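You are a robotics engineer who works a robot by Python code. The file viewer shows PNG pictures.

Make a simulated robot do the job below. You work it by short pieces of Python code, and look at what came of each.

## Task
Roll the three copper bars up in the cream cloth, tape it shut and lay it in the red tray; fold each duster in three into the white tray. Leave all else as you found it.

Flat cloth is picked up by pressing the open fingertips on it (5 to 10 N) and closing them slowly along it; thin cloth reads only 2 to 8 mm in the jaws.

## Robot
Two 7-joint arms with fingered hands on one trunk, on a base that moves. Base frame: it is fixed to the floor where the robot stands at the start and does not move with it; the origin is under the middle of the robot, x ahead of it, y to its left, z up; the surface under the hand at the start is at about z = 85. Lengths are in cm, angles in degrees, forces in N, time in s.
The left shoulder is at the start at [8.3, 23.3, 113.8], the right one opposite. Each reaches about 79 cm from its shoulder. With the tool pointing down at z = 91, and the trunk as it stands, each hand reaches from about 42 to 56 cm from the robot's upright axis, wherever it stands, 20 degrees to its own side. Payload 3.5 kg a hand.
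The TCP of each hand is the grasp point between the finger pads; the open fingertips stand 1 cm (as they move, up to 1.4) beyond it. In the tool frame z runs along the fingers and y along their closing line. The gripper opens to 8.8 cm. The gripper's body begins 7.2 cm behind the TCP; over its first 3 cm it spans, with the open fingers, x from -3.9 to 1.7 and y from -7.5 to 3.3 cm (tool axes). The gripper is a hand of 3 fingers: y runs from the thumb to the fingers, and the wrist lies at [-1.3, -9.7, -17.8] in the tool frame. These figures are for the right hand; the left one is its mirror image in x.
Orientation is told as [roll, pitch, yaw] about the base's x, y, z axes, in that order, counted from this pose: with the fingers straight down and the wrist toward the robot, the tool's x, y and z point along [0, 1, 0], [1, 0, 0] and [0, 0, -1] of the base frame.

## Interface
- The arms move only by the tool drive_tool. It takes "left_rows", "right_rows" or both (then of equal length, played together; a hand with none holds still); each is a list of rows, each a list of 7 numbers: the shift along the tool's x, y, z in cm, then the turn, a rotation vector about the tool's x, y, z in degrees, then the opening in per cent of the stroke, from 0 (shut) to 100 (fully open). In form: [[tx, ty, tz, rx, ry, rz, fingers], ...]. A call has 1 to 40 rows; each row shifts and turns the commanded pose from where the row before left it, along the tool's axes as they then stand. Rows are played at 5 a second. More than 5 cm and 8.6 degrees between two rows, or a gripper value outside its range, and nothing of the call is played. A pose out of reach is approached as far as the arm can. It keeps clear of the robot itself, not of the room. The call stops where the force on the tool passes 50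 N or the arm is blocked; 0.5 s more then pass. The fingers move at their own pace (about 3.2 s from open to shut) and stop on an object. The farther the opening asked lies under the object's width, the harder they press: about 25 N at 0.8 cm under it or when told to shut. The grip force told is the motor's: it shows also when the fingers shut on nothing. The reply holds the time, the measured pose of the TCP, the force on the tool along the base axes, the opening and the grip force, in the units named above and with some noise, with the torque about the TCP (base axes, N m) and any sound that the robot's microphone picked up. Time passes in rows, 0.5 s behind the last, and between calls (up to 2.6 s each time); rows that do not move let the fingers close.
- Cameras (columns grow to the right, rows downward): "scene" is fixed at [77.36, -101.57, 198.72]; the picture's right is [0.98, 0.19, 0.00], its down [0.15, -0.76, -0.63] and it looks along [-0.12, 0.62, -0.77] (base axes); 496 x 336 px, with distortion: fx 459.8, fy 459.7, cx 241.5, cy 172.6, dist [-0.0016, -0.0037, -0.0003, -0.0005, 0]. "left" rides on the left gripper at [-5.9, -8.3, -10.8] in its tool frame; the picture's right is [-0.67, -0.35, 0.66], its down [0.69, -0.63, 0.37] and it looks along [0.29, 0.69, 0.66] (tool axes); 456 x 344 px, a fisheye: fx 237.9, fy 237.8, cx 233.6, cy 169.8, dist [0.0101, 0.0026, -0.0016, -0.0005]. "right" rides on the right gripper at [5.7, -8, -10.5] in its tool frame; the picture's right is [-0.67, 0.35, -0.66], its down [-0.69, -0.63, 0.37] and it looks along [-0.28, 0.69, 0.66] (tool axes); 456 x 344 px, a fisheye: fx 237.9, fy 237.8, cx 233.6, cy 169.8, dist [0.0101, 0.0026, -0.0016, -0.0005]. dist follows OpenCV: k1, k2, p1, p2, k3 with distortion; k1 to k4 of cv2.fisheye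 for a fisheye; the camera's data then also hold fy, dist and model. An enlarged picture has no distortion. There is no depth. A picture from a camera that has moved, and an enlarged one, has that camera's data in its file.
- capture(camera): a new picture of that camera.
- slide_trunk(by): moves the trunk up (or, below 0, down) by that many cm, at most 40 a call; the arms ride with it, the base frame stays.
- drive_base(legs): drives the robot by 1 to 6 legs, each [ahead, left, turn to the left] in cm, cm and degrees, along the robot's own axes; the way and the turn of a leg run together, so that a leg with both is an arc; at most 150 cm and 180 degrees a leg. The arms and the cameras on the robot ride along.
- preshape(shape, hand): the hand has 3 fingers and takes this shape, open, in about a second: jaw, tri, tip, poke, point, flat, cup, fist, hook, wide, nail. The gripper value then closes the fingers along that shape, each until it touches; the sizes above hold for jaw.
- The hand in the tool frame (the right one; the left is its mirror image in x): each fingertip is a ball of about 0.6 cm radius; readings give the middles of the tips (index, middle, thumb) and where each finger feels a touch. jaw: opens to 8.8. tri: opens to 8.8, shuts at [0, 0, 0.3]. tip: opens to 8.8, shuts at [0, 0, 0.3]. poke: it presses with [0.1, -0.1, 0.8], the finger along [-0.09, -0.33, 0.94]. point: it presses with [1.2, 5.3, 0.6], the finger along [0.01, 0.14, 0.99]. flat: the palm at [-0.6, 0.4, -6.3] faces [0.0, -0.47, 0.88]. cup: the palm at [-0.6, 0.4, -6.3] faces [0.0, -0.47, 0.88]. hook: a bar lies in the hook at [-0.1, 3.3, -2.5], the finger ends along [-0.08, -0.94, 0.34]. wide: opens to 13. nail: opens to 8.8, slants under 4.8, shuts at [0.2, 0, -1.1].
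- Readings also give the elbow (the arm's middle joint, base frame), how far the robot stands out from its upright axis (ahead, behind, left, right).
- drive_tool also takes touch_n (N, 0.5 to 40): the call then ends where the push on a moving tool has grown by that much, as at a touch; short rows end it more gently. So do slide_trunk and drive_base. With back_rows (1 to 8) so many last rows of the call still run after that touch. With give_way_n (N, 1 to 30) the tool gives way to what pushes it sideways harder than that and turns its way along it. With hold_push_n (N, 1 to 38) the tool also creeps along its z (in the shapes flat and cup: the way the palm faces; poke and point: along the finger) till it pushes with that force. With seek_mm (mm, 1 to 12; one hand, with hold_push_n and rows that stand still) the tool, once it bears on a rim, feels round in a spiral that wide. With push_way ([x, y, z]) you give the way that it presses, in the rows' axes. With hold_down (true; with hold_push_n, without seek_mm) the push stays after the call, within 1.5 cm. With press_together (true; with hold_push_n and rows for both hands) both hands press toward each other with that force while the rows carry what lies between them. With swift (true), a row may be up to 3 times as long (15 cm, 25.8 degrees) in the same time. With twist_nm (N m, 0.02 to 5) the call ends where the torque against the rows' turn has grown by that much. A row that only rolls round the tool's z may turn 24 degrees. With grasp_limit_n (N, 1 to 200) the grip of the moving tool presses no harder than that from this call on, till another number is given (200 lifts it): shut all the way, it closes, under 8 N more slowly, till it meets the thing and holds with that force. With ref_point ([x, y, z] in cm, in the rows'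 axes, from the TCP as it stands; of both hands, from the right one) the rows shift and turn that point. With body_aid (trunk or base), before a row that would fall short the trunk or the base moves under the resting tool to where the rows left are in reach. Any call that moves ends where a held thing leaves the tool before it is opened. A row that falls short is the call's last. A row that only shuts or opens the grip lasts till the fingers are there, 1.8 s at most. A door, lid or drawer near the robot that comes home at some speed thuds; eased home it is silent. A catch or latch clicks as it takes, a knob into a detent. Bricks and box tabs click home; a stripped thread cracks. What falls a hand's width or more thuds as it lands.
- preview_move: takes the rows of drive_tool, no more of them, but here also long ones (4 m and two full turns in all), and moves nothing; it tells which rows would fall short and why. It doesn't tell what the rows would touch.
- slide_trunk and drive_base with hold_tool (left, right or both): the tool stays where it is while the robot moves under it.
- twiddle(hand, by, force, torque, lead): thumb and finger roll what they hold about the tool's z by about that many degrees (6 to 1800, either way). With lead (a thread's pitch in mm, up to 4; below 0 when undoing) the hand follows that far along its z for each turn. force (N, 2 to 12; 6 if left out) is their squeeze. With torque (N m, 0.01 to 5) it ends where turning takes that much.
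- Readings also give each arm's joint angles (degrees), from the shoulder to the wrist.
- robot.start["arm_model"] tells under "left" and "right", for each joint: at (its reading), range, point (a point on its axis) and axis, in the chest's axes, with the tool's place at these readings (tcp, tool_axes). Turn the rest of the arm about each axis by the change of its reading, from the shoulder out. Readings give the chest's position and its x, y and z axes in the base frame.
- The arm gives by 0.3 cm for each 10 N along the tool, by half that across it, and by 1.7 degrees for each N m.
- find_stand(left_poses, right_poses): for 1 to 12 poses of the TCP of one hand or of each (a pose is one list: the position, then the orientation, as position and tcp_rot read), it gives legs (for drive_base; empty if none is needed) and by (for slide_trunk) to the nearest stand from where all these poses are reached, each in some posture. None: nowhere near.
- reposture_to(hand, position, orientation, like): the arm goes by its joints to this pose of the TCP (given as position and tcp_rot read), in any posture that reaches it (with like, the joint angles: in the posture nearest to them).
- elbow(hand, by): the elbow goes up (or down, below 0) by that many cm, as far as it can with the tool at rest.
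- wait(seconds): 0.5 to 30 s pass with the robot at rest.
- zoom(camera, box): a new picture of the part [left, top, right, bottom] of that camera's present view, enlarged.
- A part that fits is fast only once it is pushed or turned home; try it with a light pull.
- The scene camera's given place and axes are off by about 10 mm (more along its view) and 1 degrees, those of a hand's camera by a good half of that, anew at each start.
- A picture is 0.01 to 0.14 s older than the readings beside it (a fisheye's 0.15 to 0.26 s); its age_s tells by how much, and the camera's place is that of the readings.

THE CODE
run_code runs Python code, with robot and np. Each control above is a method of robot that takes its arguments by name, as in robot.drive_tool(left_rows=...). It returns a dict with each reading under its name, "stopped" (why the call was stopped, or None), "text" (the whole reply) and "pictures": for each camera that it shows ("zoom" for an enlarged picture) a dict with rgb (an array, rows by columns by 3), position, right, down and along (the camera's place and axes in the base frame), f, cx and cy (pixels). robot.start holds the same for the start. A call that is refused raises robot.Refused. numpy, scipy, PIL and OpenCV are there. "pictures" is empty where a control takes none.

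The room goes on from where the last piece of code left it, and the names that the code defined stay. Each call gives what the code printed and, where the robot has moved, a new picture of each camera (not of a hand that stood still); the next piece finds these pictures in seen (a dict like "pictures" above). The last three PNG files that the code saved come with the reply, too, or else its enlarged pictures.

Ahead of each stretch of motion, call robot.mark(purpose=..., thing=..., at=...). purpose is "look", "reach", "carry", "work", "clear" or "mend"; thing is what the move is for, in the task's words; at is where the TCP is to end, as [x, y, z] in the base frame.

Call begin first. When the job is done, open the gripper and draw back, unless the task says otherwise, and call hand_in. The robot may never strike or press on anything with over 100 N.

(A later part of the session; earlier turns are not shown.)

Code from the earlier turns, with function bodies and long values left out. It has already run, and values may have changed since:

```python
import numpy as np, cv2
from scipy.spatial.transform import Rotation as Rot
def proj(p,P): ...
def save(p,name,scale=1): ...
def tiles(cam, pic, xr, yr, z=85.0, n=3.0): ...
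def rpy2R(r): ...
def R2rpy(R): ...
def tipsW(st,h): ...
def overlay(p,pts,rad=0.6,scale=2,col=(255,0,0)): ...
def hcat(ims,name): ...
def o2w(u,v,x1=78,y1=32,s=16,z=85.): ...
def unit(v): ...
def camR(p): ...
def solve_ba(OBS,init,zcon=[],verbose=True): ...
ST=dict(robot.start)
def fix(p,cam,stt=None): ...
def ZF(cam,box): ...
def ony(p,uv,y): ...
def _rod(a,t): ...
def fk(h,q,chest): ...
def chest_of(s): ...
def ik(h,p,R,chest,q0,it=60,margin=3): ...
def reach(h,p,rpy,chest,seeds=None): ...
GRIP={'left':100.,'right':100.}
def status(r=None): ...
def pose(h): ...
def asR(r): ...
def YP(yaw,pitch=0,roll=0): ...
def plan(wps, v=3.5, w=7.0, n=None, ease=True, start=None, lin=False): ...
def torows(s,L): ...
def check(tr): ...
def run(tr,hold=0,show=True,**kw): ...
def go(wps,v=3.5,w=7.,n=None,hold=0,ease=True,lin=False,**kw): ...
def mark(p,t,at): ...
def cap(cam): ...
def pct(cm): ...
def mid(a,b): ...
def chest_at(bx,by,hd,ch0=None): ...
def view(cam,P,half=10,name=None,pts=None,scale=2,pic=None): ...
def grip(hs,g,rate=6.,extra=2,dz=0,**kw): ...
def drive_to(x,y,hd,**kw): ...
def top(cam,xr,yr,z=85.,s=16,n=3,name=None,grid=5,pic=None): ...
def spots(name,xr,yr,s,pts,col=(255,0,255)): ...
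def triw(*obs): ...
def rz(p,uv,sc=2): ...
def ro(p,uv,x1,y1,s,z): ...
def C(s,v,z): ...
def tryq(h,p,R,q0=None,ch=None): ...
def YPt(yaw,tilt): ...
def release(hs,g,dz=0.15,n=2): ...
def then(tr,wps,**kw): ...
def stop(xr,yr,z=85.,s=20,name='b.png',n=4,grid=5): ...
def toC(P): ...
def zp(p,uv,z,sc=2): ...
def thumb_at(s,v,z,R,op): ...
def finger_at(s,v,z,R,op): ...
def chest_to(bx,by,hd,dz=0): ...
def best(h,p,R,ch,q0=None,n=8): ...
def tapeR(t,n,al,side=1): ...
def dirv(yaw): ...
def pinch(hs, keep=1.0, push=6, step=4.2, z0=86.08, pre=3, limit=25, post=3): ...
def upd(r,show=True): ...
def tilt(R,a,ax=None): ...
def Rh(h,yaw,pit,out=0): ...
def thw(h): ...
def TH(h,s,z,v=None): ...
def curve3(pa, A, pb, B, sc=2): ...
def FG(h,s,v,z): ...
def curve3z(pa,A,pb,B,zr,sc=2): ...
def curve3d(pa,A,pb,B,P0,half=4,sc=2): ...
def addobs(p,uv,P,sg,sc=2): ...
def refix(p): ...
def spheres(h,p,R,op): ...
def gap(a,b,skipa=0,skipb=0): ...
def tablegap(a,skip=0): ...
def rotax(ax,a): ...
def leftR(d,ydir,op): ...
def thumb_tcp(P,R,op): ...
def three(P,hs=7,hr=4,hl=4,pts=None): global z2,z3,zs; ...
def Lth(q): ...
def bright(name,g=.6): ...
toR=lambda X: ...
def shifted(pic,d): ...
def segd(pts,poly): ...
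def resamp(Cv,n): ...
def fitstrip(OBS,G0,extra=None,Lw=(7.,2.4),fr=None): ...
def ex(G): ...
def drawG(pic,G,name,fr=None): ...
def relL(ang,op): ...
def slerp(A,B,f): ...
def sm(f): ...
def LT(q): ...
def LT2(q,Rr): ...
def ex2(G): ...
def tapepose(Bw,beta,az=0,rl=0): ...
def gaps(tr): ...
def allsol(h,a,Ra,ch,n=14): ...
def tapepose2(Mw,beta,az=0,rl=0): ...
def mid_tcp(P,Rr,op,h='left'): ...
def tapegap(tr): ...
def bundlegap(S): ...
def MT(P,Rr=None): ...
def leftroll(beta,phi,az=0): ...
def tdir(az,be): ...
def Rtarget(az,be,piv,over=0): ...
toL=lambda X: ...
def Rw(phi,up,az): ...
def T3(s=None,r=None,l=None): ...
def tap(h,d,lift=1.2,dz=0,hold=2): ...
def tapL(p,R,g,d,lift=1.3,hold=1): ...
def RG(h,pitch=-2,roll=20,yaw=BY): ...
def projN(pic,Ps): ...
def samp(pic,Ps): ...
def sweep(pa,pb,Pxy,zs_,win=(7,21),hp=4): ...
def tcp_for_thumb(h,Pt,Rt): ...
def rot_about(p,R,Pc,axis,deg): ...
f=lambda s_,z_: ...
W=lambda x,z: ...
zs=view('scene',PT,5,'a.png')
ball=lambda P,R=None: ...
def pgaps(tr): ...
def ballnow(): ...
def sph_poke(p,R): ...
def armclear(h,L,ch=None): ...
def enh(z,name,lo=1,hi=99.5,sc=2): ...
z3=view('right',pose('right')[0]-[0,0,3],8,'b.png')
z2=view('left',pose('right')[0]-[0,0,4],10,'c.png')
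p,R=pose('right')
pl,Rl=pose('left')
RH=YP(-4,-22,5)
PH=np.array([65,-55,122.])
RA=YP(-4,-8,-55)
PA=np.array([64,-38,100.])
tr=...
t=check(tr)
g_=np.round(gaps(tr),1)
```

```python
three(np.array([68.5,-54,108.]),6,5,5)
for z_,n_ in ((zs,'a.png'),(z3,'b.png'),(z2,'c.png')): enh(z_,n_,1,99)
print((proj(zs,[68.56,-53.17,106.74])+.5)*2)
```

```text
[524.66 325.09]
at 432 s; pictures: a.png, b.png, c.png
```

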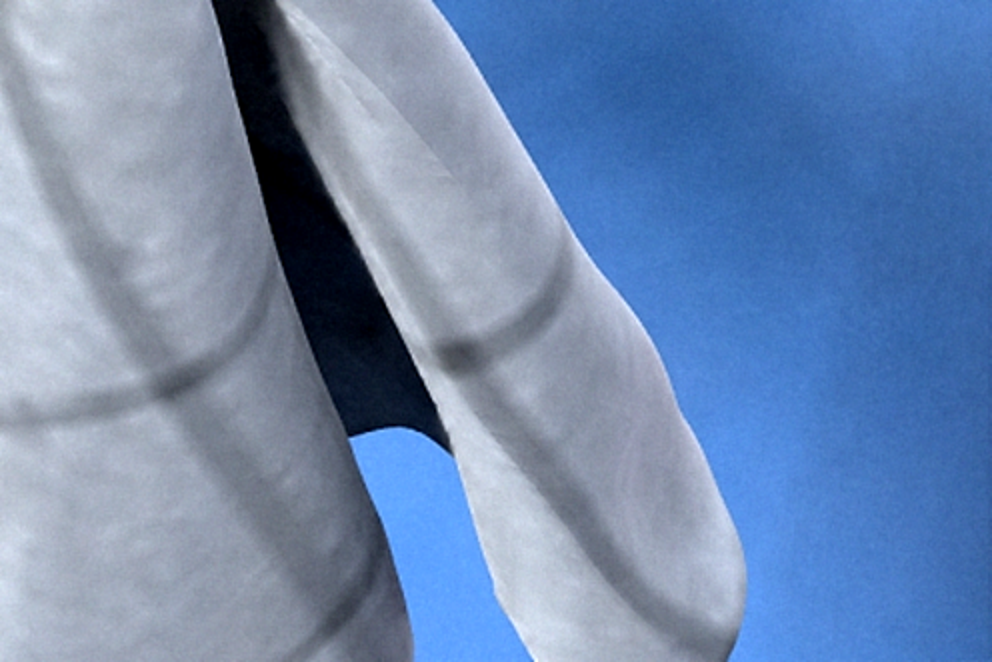

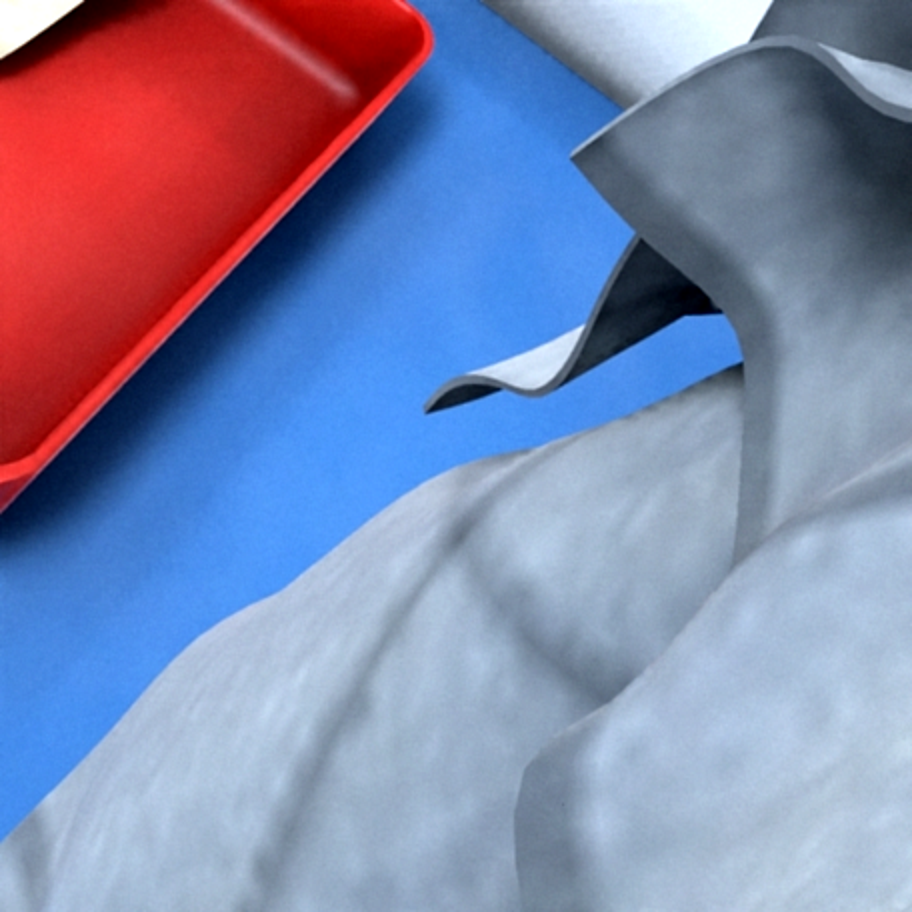

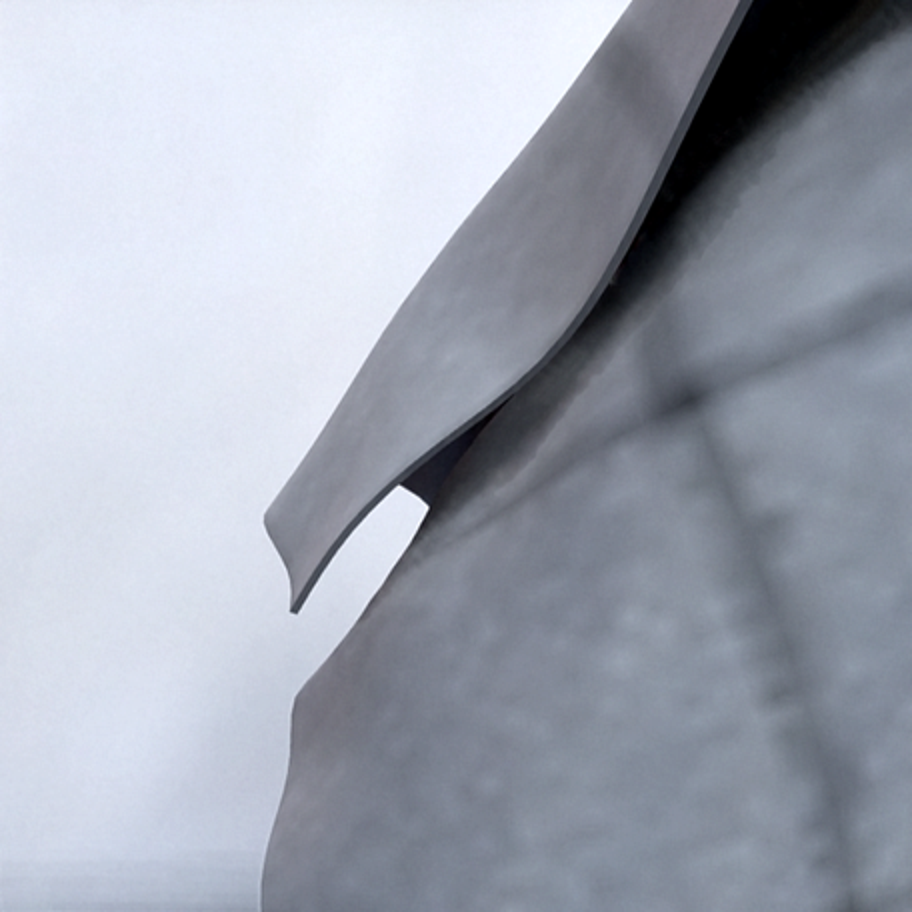

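```python
X0,e=T3(r=(427,412),l=(295,611)); print(X0,e)
for o in curve3d(z2,[(320,568),(350,530),(400,482),(450,443),(500,405),(560,350)],z3,[(427,412),(445,387),(480,378),(535,392),(565,372),(600,295),(640,238)],X0,half=5): print('hem1',np.round(o,2).tolist())
for o in curve3d(z2,[(290,575),(278,545),(265,520)],z3,[(427,412),(500,390),(560,383),(685,315)],X0,half=6): print('hem2',np.round(o,2).tolist())
print(np.round(z2['position'],1),np.round(z3['position'],1))
```

```text
[ 68.53 -53.15 106.72] [0.04 0.04]
hem1 [[68.4, -53.05, 107.41], [69.16, -54.18, 107.23]]
hem1 [[68.29, -53.2, 107.98], [68.47, -53.48, 107.95], [68.91, -54.15, 107.86]]
hem1 [[67.83, -53.15, 108.74], [68.37, -53.99, 108.66]]
hem1 [[67.21, -52.87, 109.36], [67.53, -53.38, 109.32], [67.77, -53.78, 109.3]]
hem1 [[66.64, -52.62, 109.91], [67.22, -53.6, 109.87]]
hem1 [[66.17, -52.53, 110.61], [66.7, -53.46, 110.6]]
hem2 [[69.88, -54.6, 106.94]]
hem2 [[70.64, -55.1, 107.24]]
hem2 [[71.38, -55.55, 107.48]]
[ 54.1 -31.7 110.8] [ 52.4 -49.2 130.1]
at 432 s; pictures: none, as the robot has not moved
```

```python
def lean(yaw,roll,pitch=0): return Rot.from_euler('z',yaw,degrees=True).as_matrix()@Rot.from_euler('x',roll,degrees=True).as_matrix()@YP(0,pitch,0)
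RG2=lean(40,-78); PP=np.array([69.0,-53.9,108.0]); TG=PP-RG2@np.array([0,0,.3])
print(np.round(RG2.T,2)); mark('reach','grey duster',TG)
p,R=pose('right'); pl,Rl=pose('left')
tr=plan({'left':[(TG-RG2[:,2]*7+[0,0,-1],slerp(Rl,RG2,.8),pct(3)),(TG-RG2[:,2]*3,RG2,pct(2.6))]},v=[2.5,1.2],w=6.5)
t=check(tr); g_=np.round(gaps({'left':tr['left'],'right':[(p,R,0)]*len(tr['left'])}),1); print(g_.min(0),armclear('left',tr['left']+[(TG,RG2,0)]))
if 'every row' in t and g_[:,0].min()>2:
    run(tr,hold=1); three(PP-RG2[:,2],8,6,6)
    for z_,n_ in ((zs,'a.png'),(z3,'b.png'),(z2,'c.png')): enh(z_,n_,1,99)
```

```text
[[-0.13  0.16 -0.98]
 [ 0.77  0.64  0.  ]
 [ 0.63 -0.75 -0.21]]
preview(11 rows): every row is in reach
left fingertips at the last pose, as now bent (base frame): [[69.5, -49.8, 109.1], [69.3, -49.6, 107.7], [64.6, -53.7, 108.6]]
[ 8.2 14.7 36. ] (array([-2.3,  7.6]), np.float64(0.01))
t 432.4 stopped: stopped in row 3 (left hand): the arm was blocked (forearm on something outside); the commanded pose is now the measured one | base [11.32, -44.44, -4.3]
  l [63.95, -38.83, 100.95] [-56.1, -8.0, -1.4] F [0.3, 0.5, -3.1] open 3.72 grip 9.0 q [35, 35, -9, 123, 70, -74, 85]
  r [65.04, -55.07, 122.07] [5.3, -21.7, -3.9] F [-3.4, 0.5, -2.7] open 0.55 grip 11.8 q [94, 37, -28, 107, 94, -141, 113]
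  > left joints allow a turn about the tool's z of: [140.0, -60.0]
  > the left forearm leant on something, up to 35 N
  > stops so far: 1
  > stopped in row 3 (left hand): the arm was blocked (forearm on something outside); the commanded pose is now the measured one
at 433 s; pictures: scene, left, a.png, b.png, c.png
```

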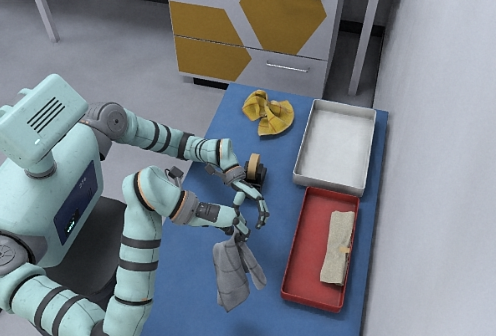

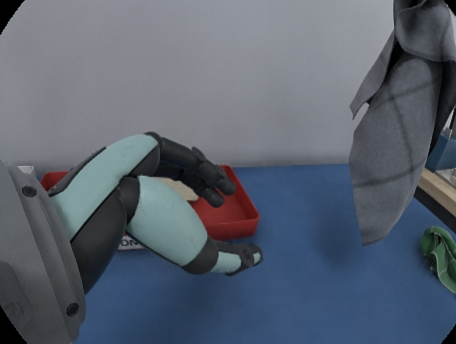

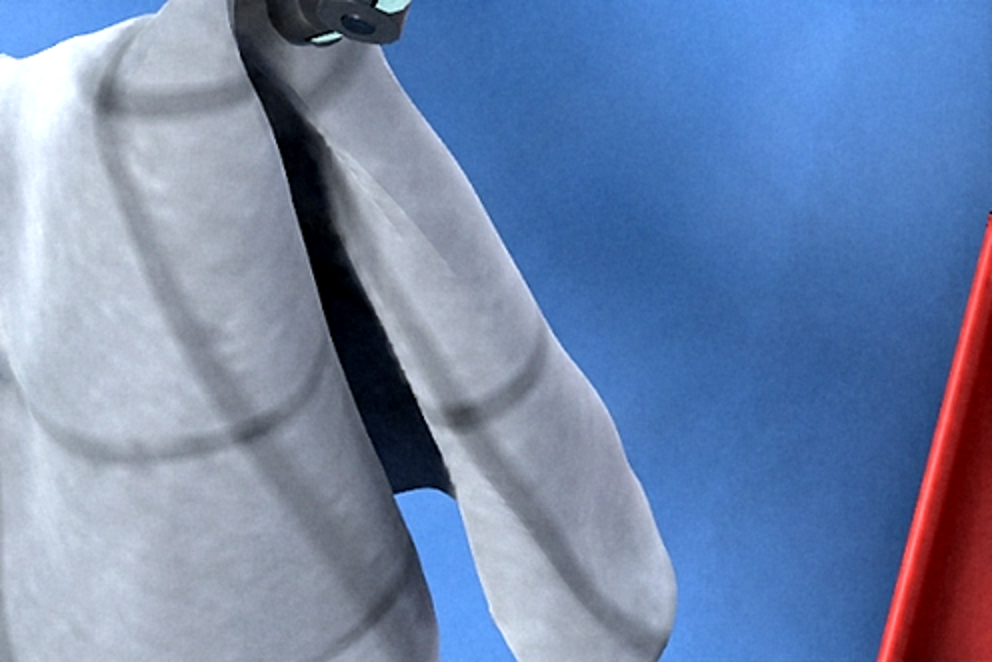

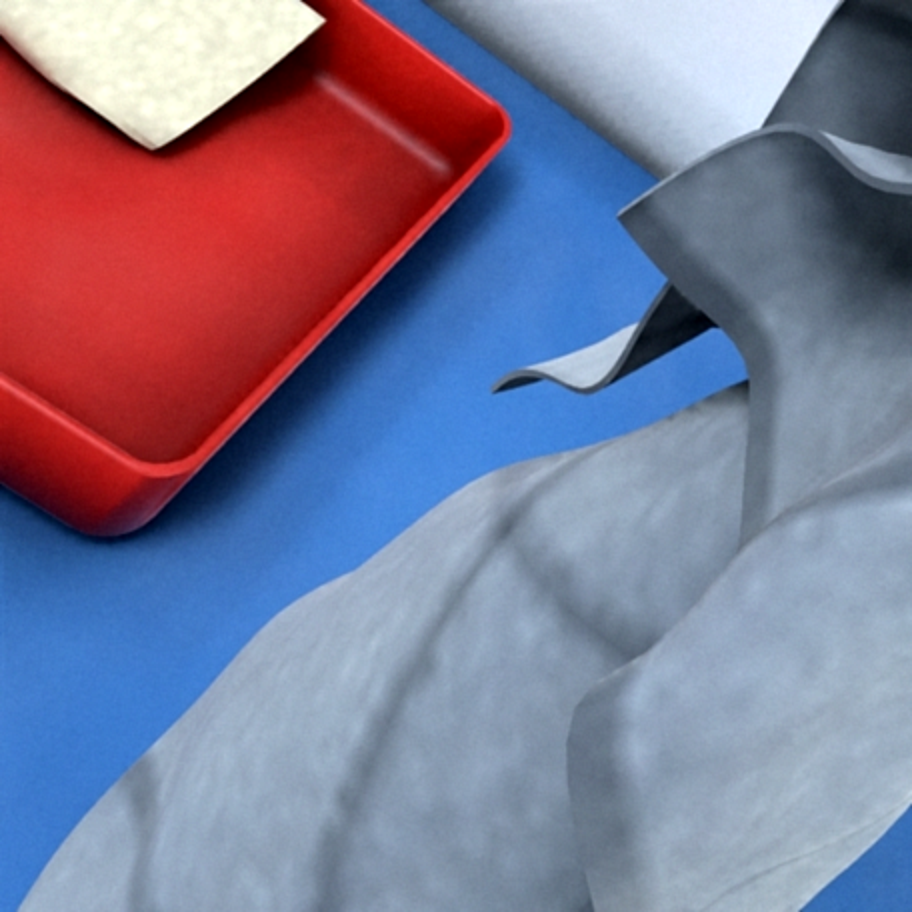

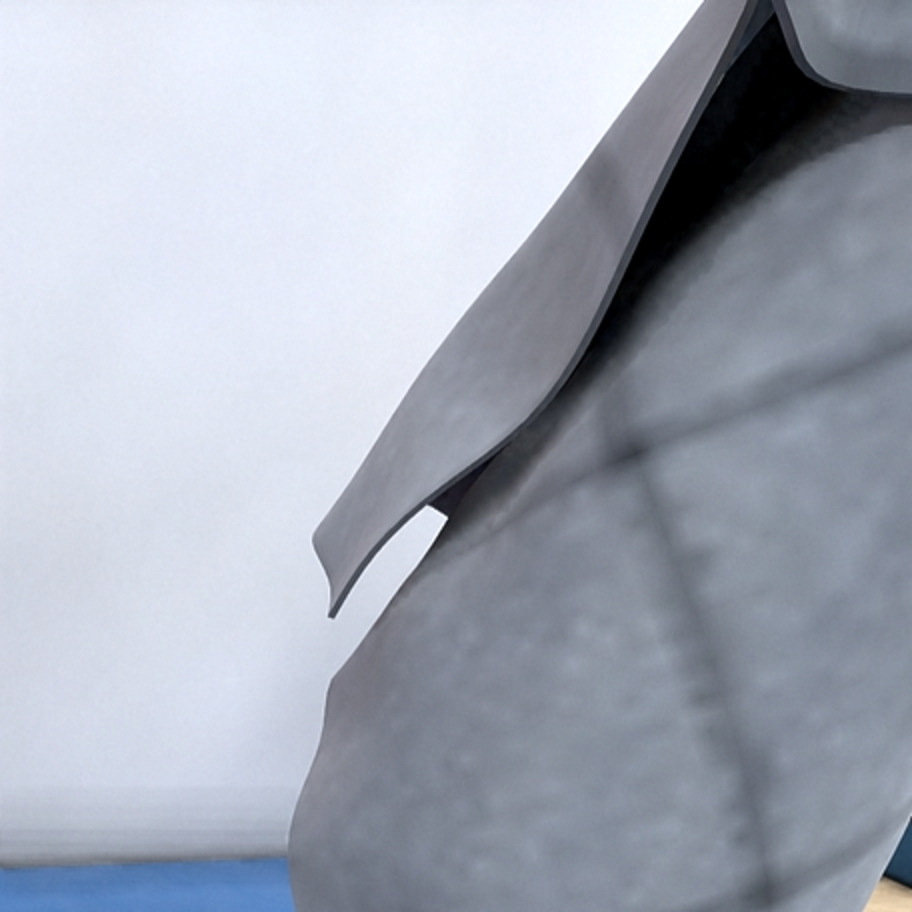

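```python
print(ST['left_elbow'],ST['right_elbow'])
mark('mend','left forearm clear of the table',pose('left')[0])
r=robot.slide_trunk(by=9,hold_tool='both'); upd(r); print(ST['left_elbow'],ST['right_elbow'],ST['chest position'])
GRIP['left']=pct(ST['left_opening'])
def safe(tr,gmin=1.0,amin=1.0,extra=None):
    t=check(tr); N=len(next(iter(tr.values()))); full={h:(tr[h] if h in tr else [(*pose(h),GRIP[h])]*N) for h in ('left','right')}
    g_=np.array(gaps(full)).min(0); ac={h:armclear(h,tr[h]) for h in tr}
    ok='every row' in t and g_[0]>=gmin and all(a[0].min()>=amin for a in ac.values())
    print('gaps',np.round(g_,1),'arm',ac,'OK' if ok else 'NOT RUN'); return ok
p,R=pose('right'); pl,Rl=pose('left')
tr=plan({'left':[(TG-RG2[:,2]*7+[0,0,-1],slerp(Rl,RG2,.8),pct(3)),(TG-RG2[:,2]*3,RG2,pct(2.6))]},v=[2.5,1.2],w=6.5)
safe(tr)
```

```text
[37.0, -7.2, 90.9] [46.3, -77.6, 115.4]
t 435.5 stopped: None | base [11.32, -44.42, -4.3]
  l [64.03, -38.71, 100.81] [-56.1, -7.9, -1.4] F [-0.7, -2.2, -3.8] open 4.09 grip 0.1 q [24, 28, -14, 109, 66, -58, 64]
  r [65.12, -54.97, 121.98] [5.2, -21.7, -3.8] F [-3.0, -0.1, 0.4] open 0.55 grip 12.3 q [74, 33, -31, 110, 74, -126, 102]
  > the left forearm leant on something, up to 15 N
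  > stops so far: 1
[30.8, -9.0, 97.4] [42.4, -78.4, 117.2] [10.68, -44.12, 121.7]
preview(11 rows): every row is in reach
left fingertips at the last pose, as now bent (base frame): [[69.3, -50.0, 109.2], [69.1, -49.8, 107.9], [64.9, -53.4, 108.8]]
gaps [ 8.1 15.5 35.9] arm {'left': (array([ 7.2, 10.5]), np.float64(0.0))} OK
at 436 s; pictures: scene
```

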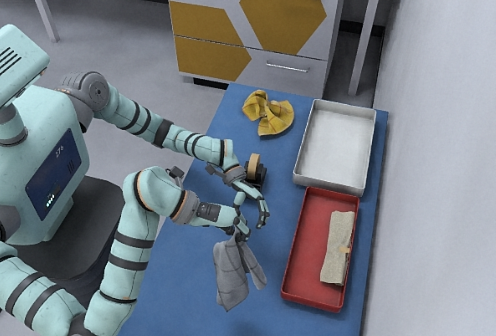

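```python
mark('reach','grey duster',TG)
run(tr,hold=1); print(ST['left_elbow']); three(PP-RG2[:,2],8,6,5)
for z_,n_ in ((zs,'a.png'),(z3,'b.png'),(z2,'c.png')): enh(z_,n_,1,99)
```

```text
t 438.9 stopped: None | base [11.32, -44.42, -4.3]
  l [66.93, -51.41, 108.85] [-78.0, -0.1, 40.1] F [-0.1, -1.0, -2.7] open 2.7 grip 0.0 q [31, -3, -28, 106, -11, -69, 135]
  r [65.07, -55.07, 122.06] [5.3, -21.7, -3.9] F [-1.7, -1.1, -0.3] open 0.55 grip 12.3 q [74, 33, -31, 110, 74, -126, 102]
  > left joints allow a turn about the tool's z of: [300.0, -10.0]
  > stops so far: 1
[31.6, -26.3, 95.8]
at 439 s; pictures: scene, left, a.png, b.png, c.png
```

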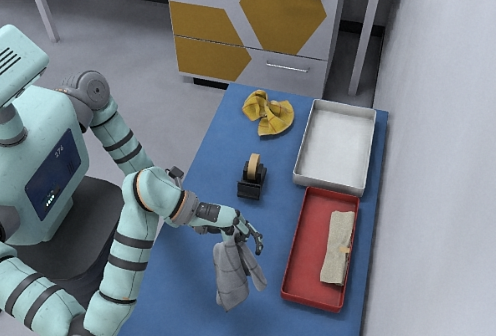

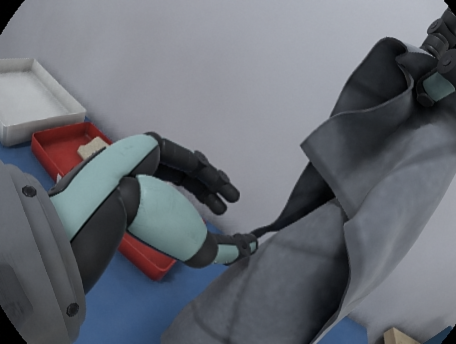

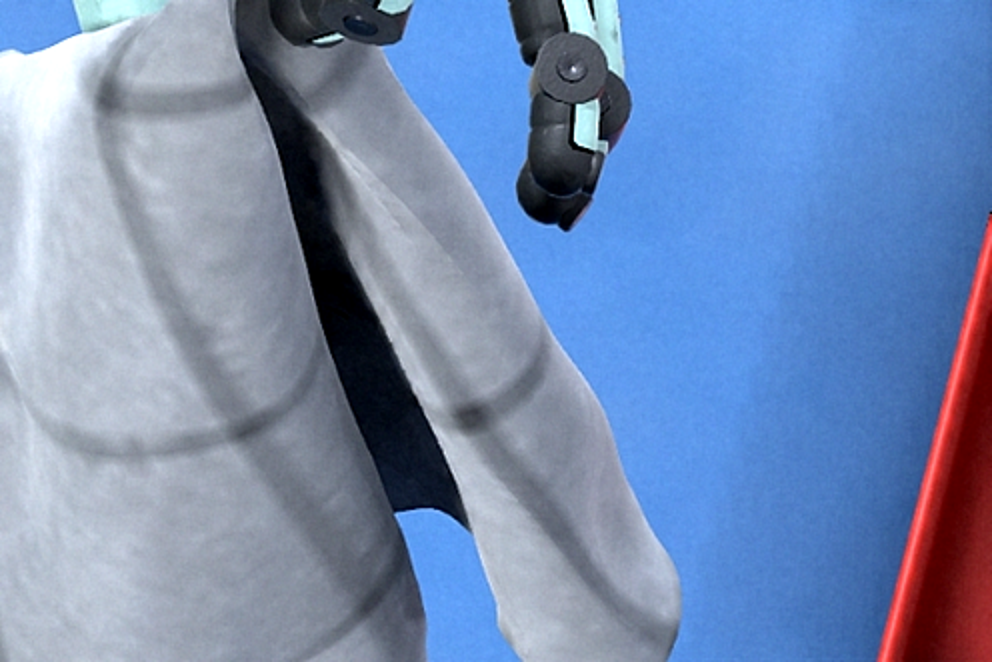

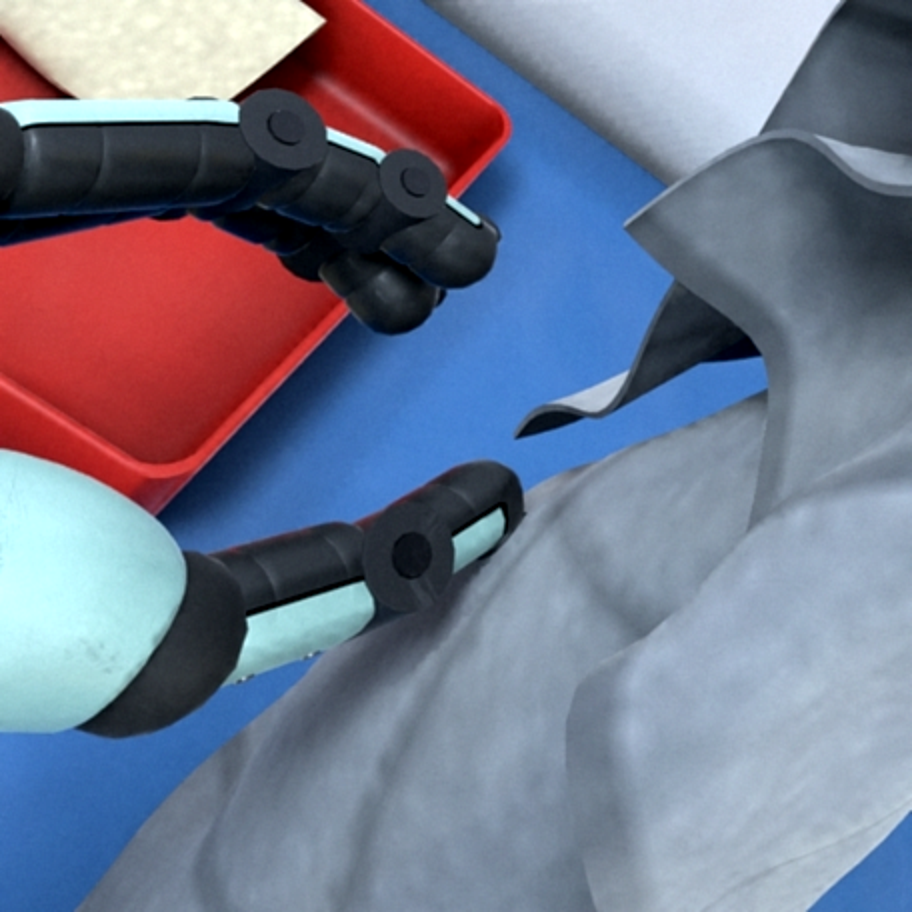

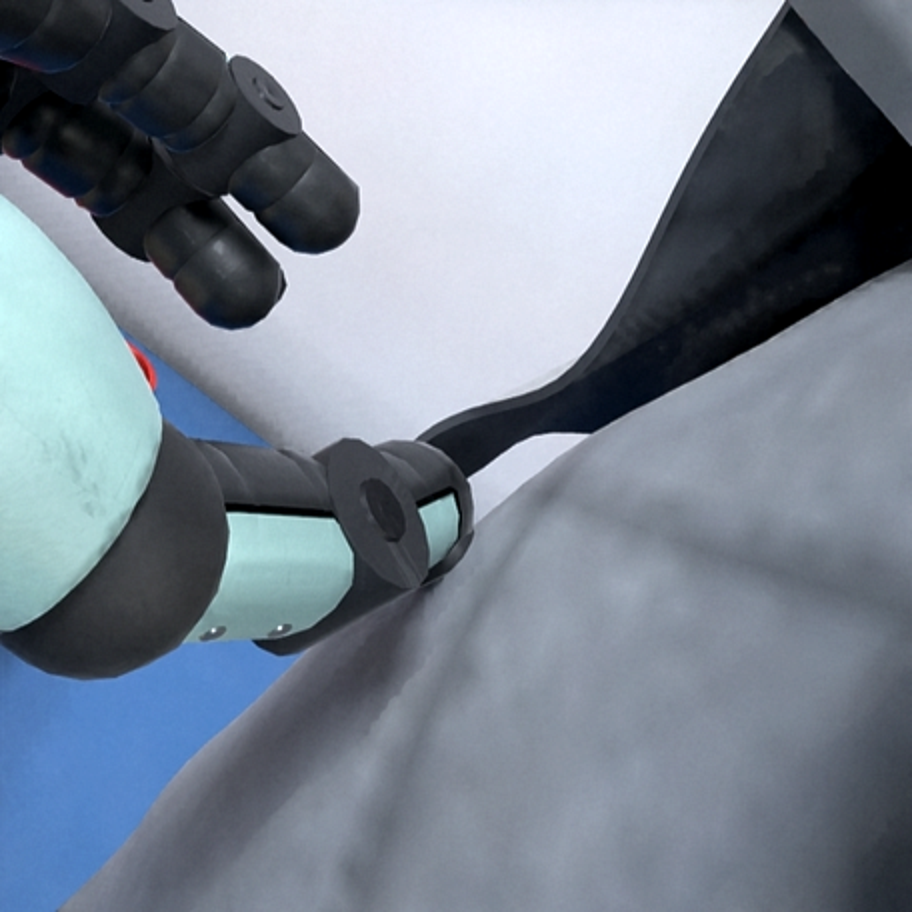

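```python
pl,Rl=pose('left'); tl=lambda X: np.round(Rl.T@(np.array(X)-pl),2).tolist()
for o in curve3d(z2,[(425,438),(460,413),(500,403),(550,388),(585,360),(620,295)],z3,[(517,437),(530,416),(560,407),(595,414),(620,400),(640,345),(675,283)],np.array([68,-54,108.]),half=5): print('hem1',[tl(x) for x in o],np.round(o,1).tolist())
print('corner',[tl(zp(z3,(517,437),z)) for z in (106.5,106.9)], ST['left_fingertips'])
```

```text
hem1 [[0.27, -0.45, 1.94]] [[67.8, -53.1, 108.2]]
hem1 [[-0.76, -1.13, 0.95], [-0.61, -0.93, 1.26]] [[66.8, -53.0, 109.4], [67.1, -53.1, 109.2]]
hem1 [[-1.62, -1.88, 0.08], [-0.99, -1.02, 1.5], [0.77, 1.4, 5.48], [0.8, 1.43, 5.53], [0.82, 1.46, 5.59]] [[65.8, -52.9, 110.4], [67.2, -53.3, 109.5], [71.3, -54.5, 107.0], [71.4, -54.5, 106.9], [71.5, -54.5, 106.9]]
hem1 [[-1.72, -1.46, 1.19], [-1.06, -0.48, 2.86]] [[66.8, -53.5, 110.3], [68.5, -54.0, 109.3]]
hem1 [[-2.43, -1.84, 0.58], [-2.01, -1.14, 1.77]] [[66.2, -53.4, 111.1], [67.4, -53.8, 110.4]]
hem1 [[-3.47, -2.3, -0.66], [-2.95, -1.24, 1.08]] [[65.2, -53.0, 112.4], [67.1, -53.5, 111.5]]
corner [[1.76, -0.17, 3.03], [1.42, -0.33, 2.72]] [[-0.53, 1.88, 0.33], [0.91, 1.9, 0.35], [0.0, -2.02, 0.28]]
at 439 s; pictures: none, as the robot has not moved
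```

```python
pl,Rl=pose('left'); T_=pl+Rl@np.array([-.05,-.25,3.3])
go({'left':[(T_,Rl,pct(2.5))]},v=.8,show=False)
r=run({'left':[(T_,Rl,pct(o)) for o in (1.9,1.3,.7,0,0,0,0)]},grasp_limit_n=12)
three(T_,8,6,5)
for z_,n_ in ((zs,'a.png'),(z3,'b.png'),(z2,'c.png')): enh(z_,n_,1,99)
```

```text
t 445.0 stopped: None | base [11.32, -44.42, -4.3]
  l [68.84, -54.04, 108.22] [-78.0, -0.1, 40.1] F [-0.7, -1.3, -2.2] open 0.0 grip 11.9 q [38, 0, -33, 98, -11, -70, 145]
  r [65.08, -55.07, 122.06] [5.3, -21.7, -3.9] F [-4.0, -0.5, -2.6] open 0.55 grip 12.1 q [74, 33, -31, 110, 74, -127, 102]
  > left joints allow a turn about the tool's z of: [290.0, -20.0]
  > stops so far: 1
at 446 s; pictures: scene, left, a.png, b.png, c.png
```

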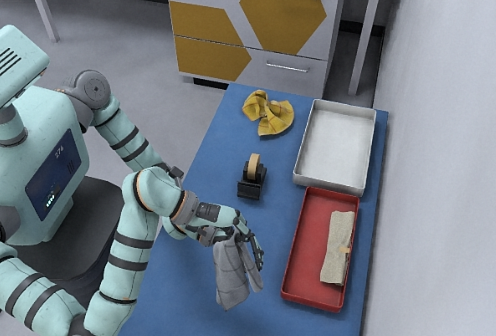

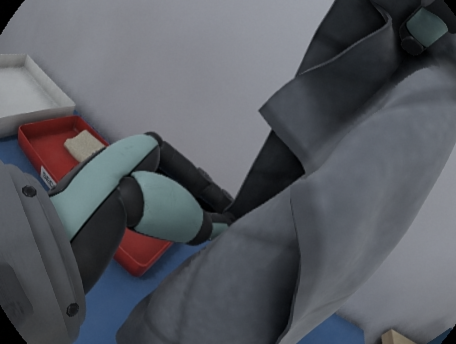

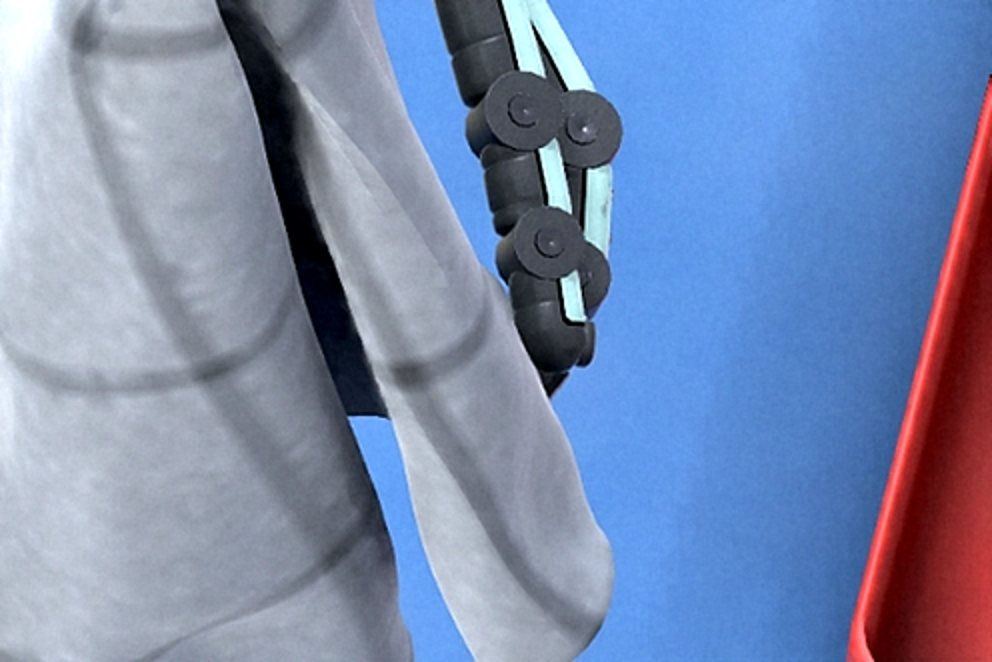

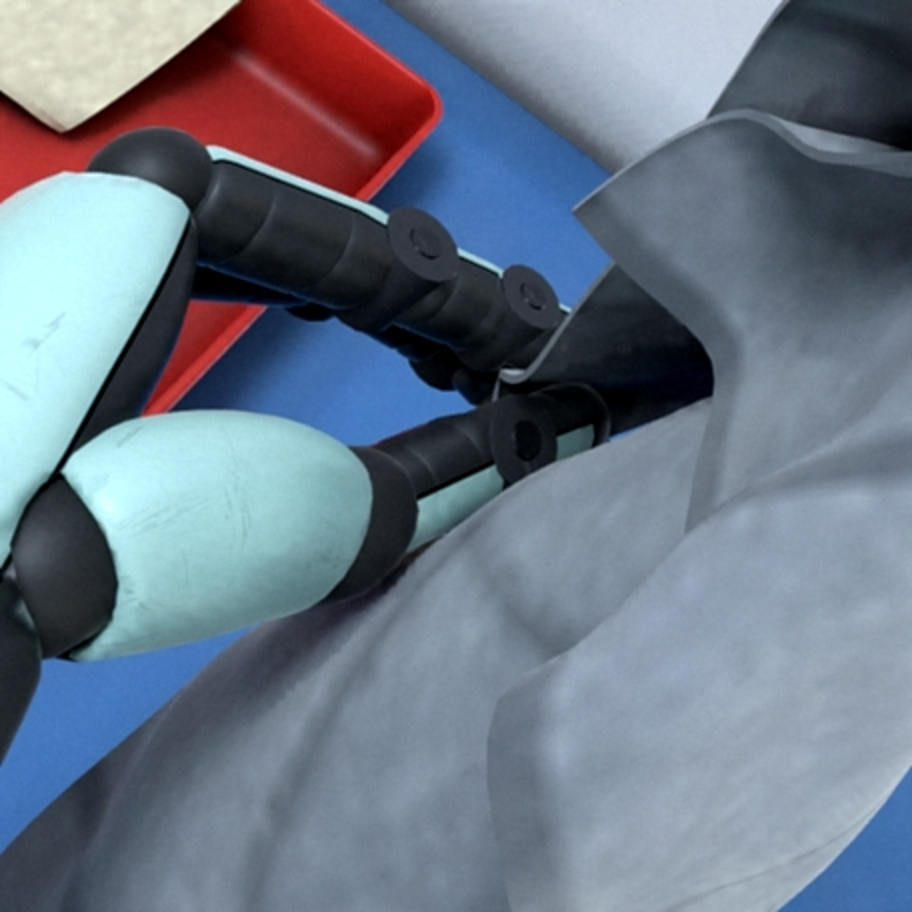

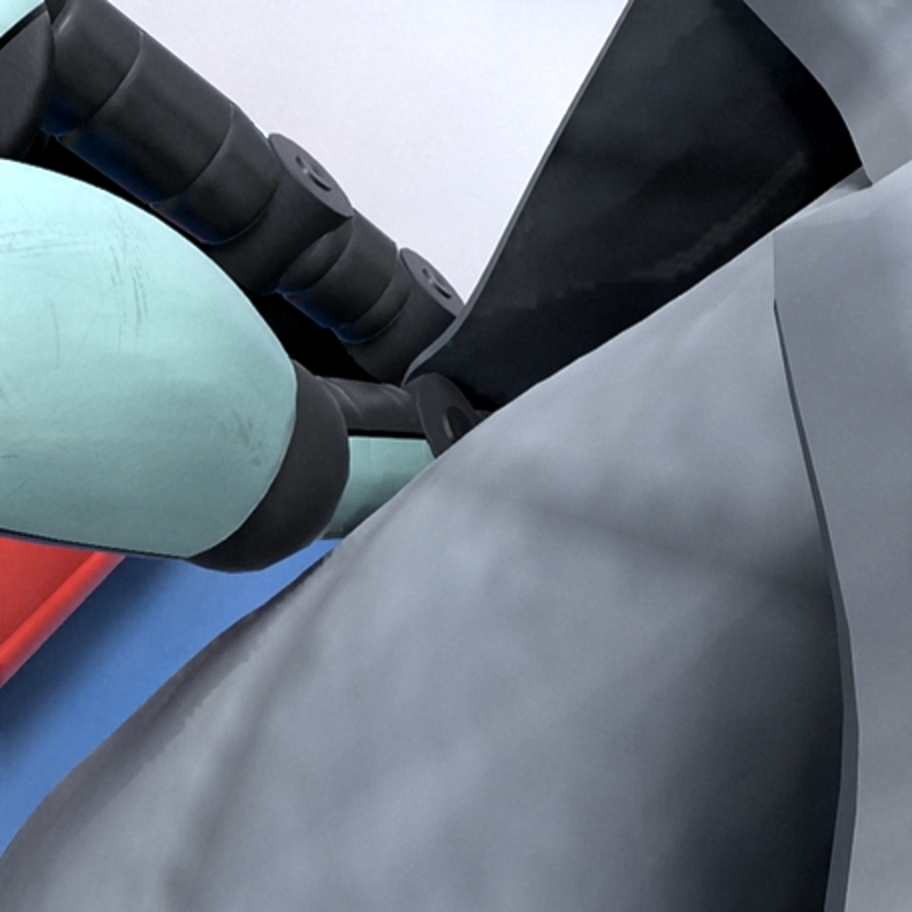

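```python
p,R=pose('right'); pl,Rl=pose('left')
PL=np.array([66,-42,122.]); RLh=YP(-4,-18,-8); RRg=lean(-8,65,-5)
rel=[np.array(v) for v in [(2,10.5,-7.5),(.8,13,1.5),(0,8.8,10)]]
PRs=[np.array(v) for v in [(65.3,-55.5,119.5),(65.6,-54.5,116),(66,-50.8,112)]]
fs=[.35,.7,1]
mark('carry','grey duster',PL)
tr=plan({'left':[(a+b,slerp(Rl,RLh,f),0) for a,b,f in zip(PRs,rel,fs)],'right':[(a,slerp(R,RRg,f),0) for a,f in zip(PRs,fs)]},v=2.2,w=6.5)
print(max(np.linalg.norm(a[0]-b[0]) for a,b in zip(tr['left'],tr['right'])))
if safe(tr,1.5):
    run(tr,hold=1); three(np.array([66,-47,108.]),22,15,16)
```

```text
14.063272033708262
preview(14 rows): every row is in reach
left fingertips at the last pose, as now bent (base frame): [[66.5, -42.2, 121.8], [66.4, -41.1, 121.5], [65.5, -41.8, 121.5]]
right fingertips at the last pose, as now bent (base frame): [[66.8, -50.4, 112.4], [66.7, -51.1, 111.2], [65.8, -50.5, 112.0]]
gaps [ 6.6 21.1 25.5] arm {'left': (array([ 7.4, 13.5]), np.float64(0.01)), 'right': (array([ 9.7, 33.5]), np.float64(0.01))} OK
t 449.3 stopped: None | base [11.32, -44.42, -4.3]
  l [65.97, -41.96, 121.99] [-8.3, -18.0, -3.7] F [0.3, -0.6, -2.7] open 0.0 grip 12.2 q [72, 27, -24, 108, 76, -133, 102]
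  r [66.04, -50.76, 112.08] [65.0, -2.2, -12.5] F [-3.2, -2.2, -3.1] open 0.55 grip 11.5 q [40, 20, -14, 108, 59, -72, 92]
  > left joints allow a turn about the tool's z of: [150.0, -20.0]
  > right joints allow a turn about the tool's z of: [60.0, -40.0]
  > stops so far: 1
at 450 s; pictures: scene, right, left, a.png, b.png, c.png
```

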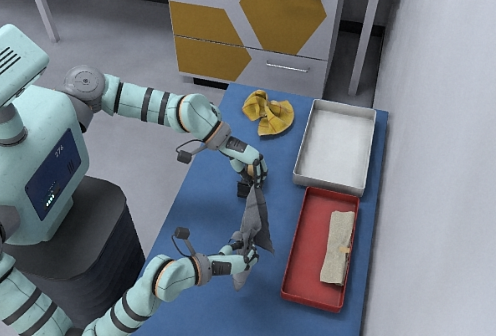

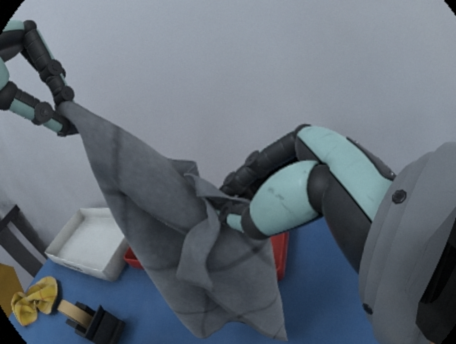

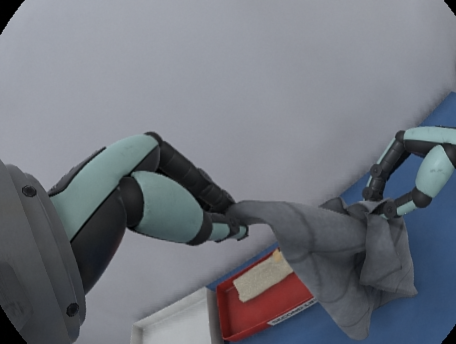

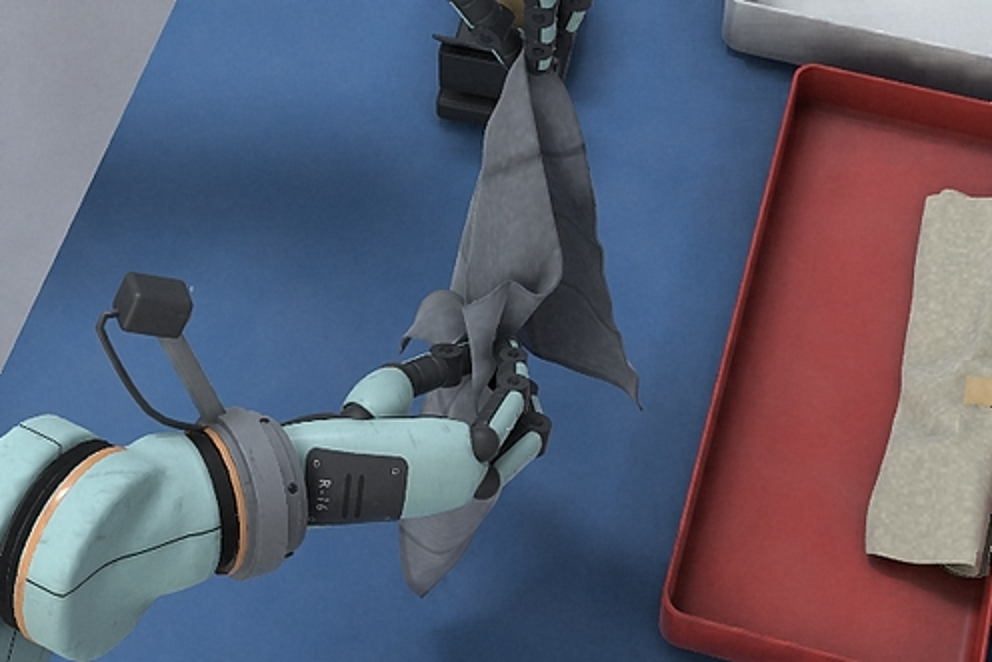

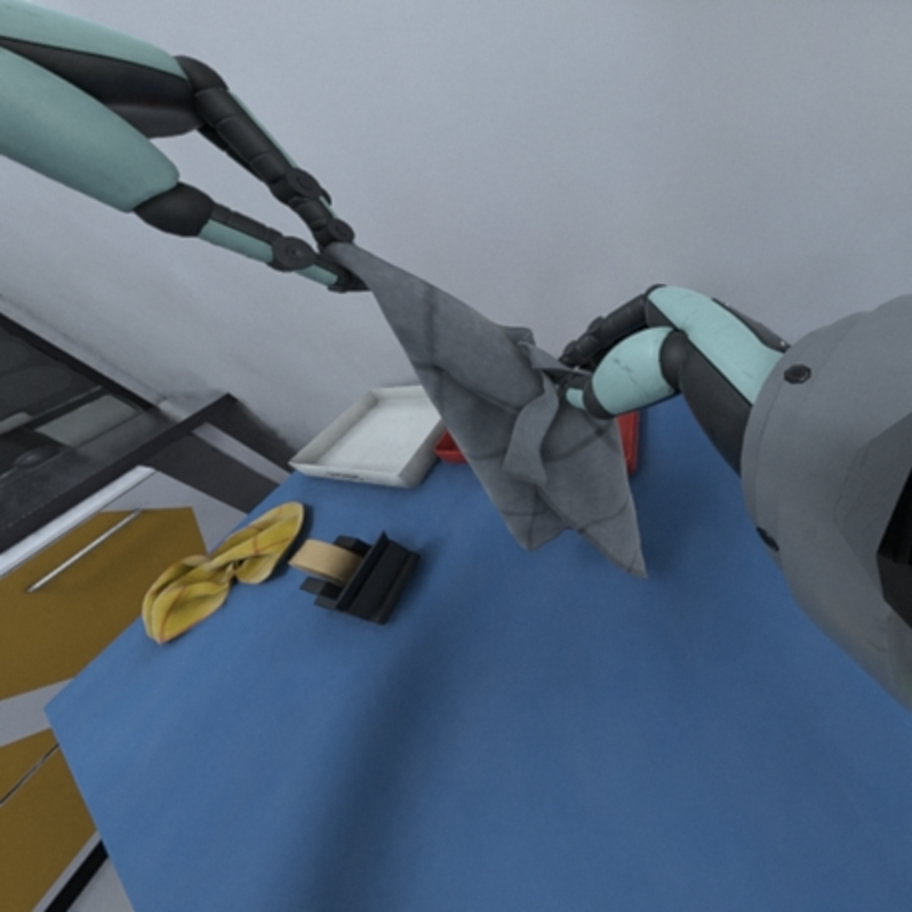

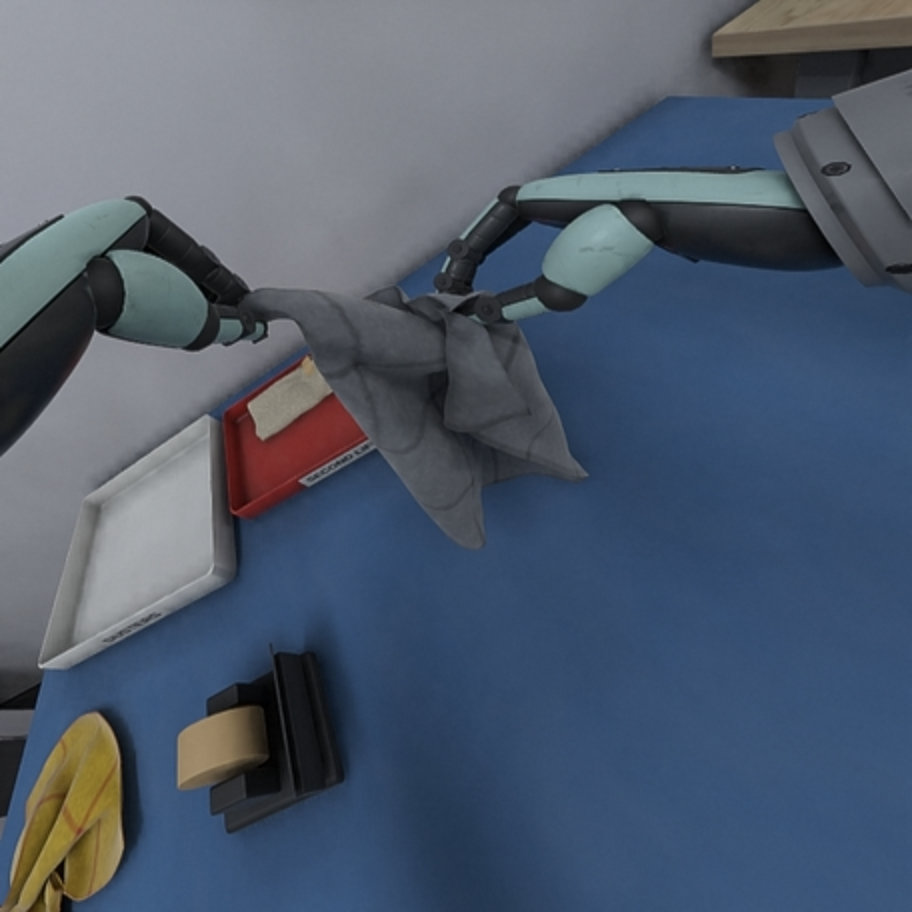

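```python
p,R=pose('right'); mark('clear','grey duster',[66,-56,103])
L=[(p,R,pct(1.2)),(p-R[:,2]*.2,R,pct(2.2)),(p-R[:,2]*.8,R,pct(3.))]
tr=plan({'right':[(p-R[:,2]*4.5,R,pct(3)),(np.array([66,-57,103.]),lean(-8,75,0),pct(3))]},v=[1.5,2.2],start={'right':L[-1]})
tr['right']=L+[(a,b,pct(3)) for a,b,c in tr['right']]
if safe(tr):
    run(tr,hold=2); three(np.array([66,-44,105.]),20,14,14)
```

```text
preview(15 rows): every row is in reach
right fingertips at the last pose, as now bent (base frame): [[66.8, -56.6, 103.3], [66.7, -57.1, 102.0], [65.7, -56.8, 102.9]]
gaps [ 9.7 35.9 16. ] arm {'right': (array([ 8. , 29.4]), np.float64(0.02))} OK
t 455.3 stopped: None | base [11.32, -44.42, -4.3]
  l [65.96, -41.98, 122.0] [-8.3, -18.0, -3.7] F [0.0, -1.1, -1.8] open 0.0 grip 12.1 q [72, 27, -24, 108, 76, -133, 102]
  r [66.02, -56.94, 102.91] [74.8, 0.1, -8.2] F [-3.6, -2.1, -2.7] open 2.95 grip 0.1 q [28, 22, -8, 97, 81, -54, 58]
  > right joints allow a turn about the tool's z of: [120.0, -110.0]
  > stops so far: 1
at 456 s; pictures: scene, right, a.png, b.png, c.png
```

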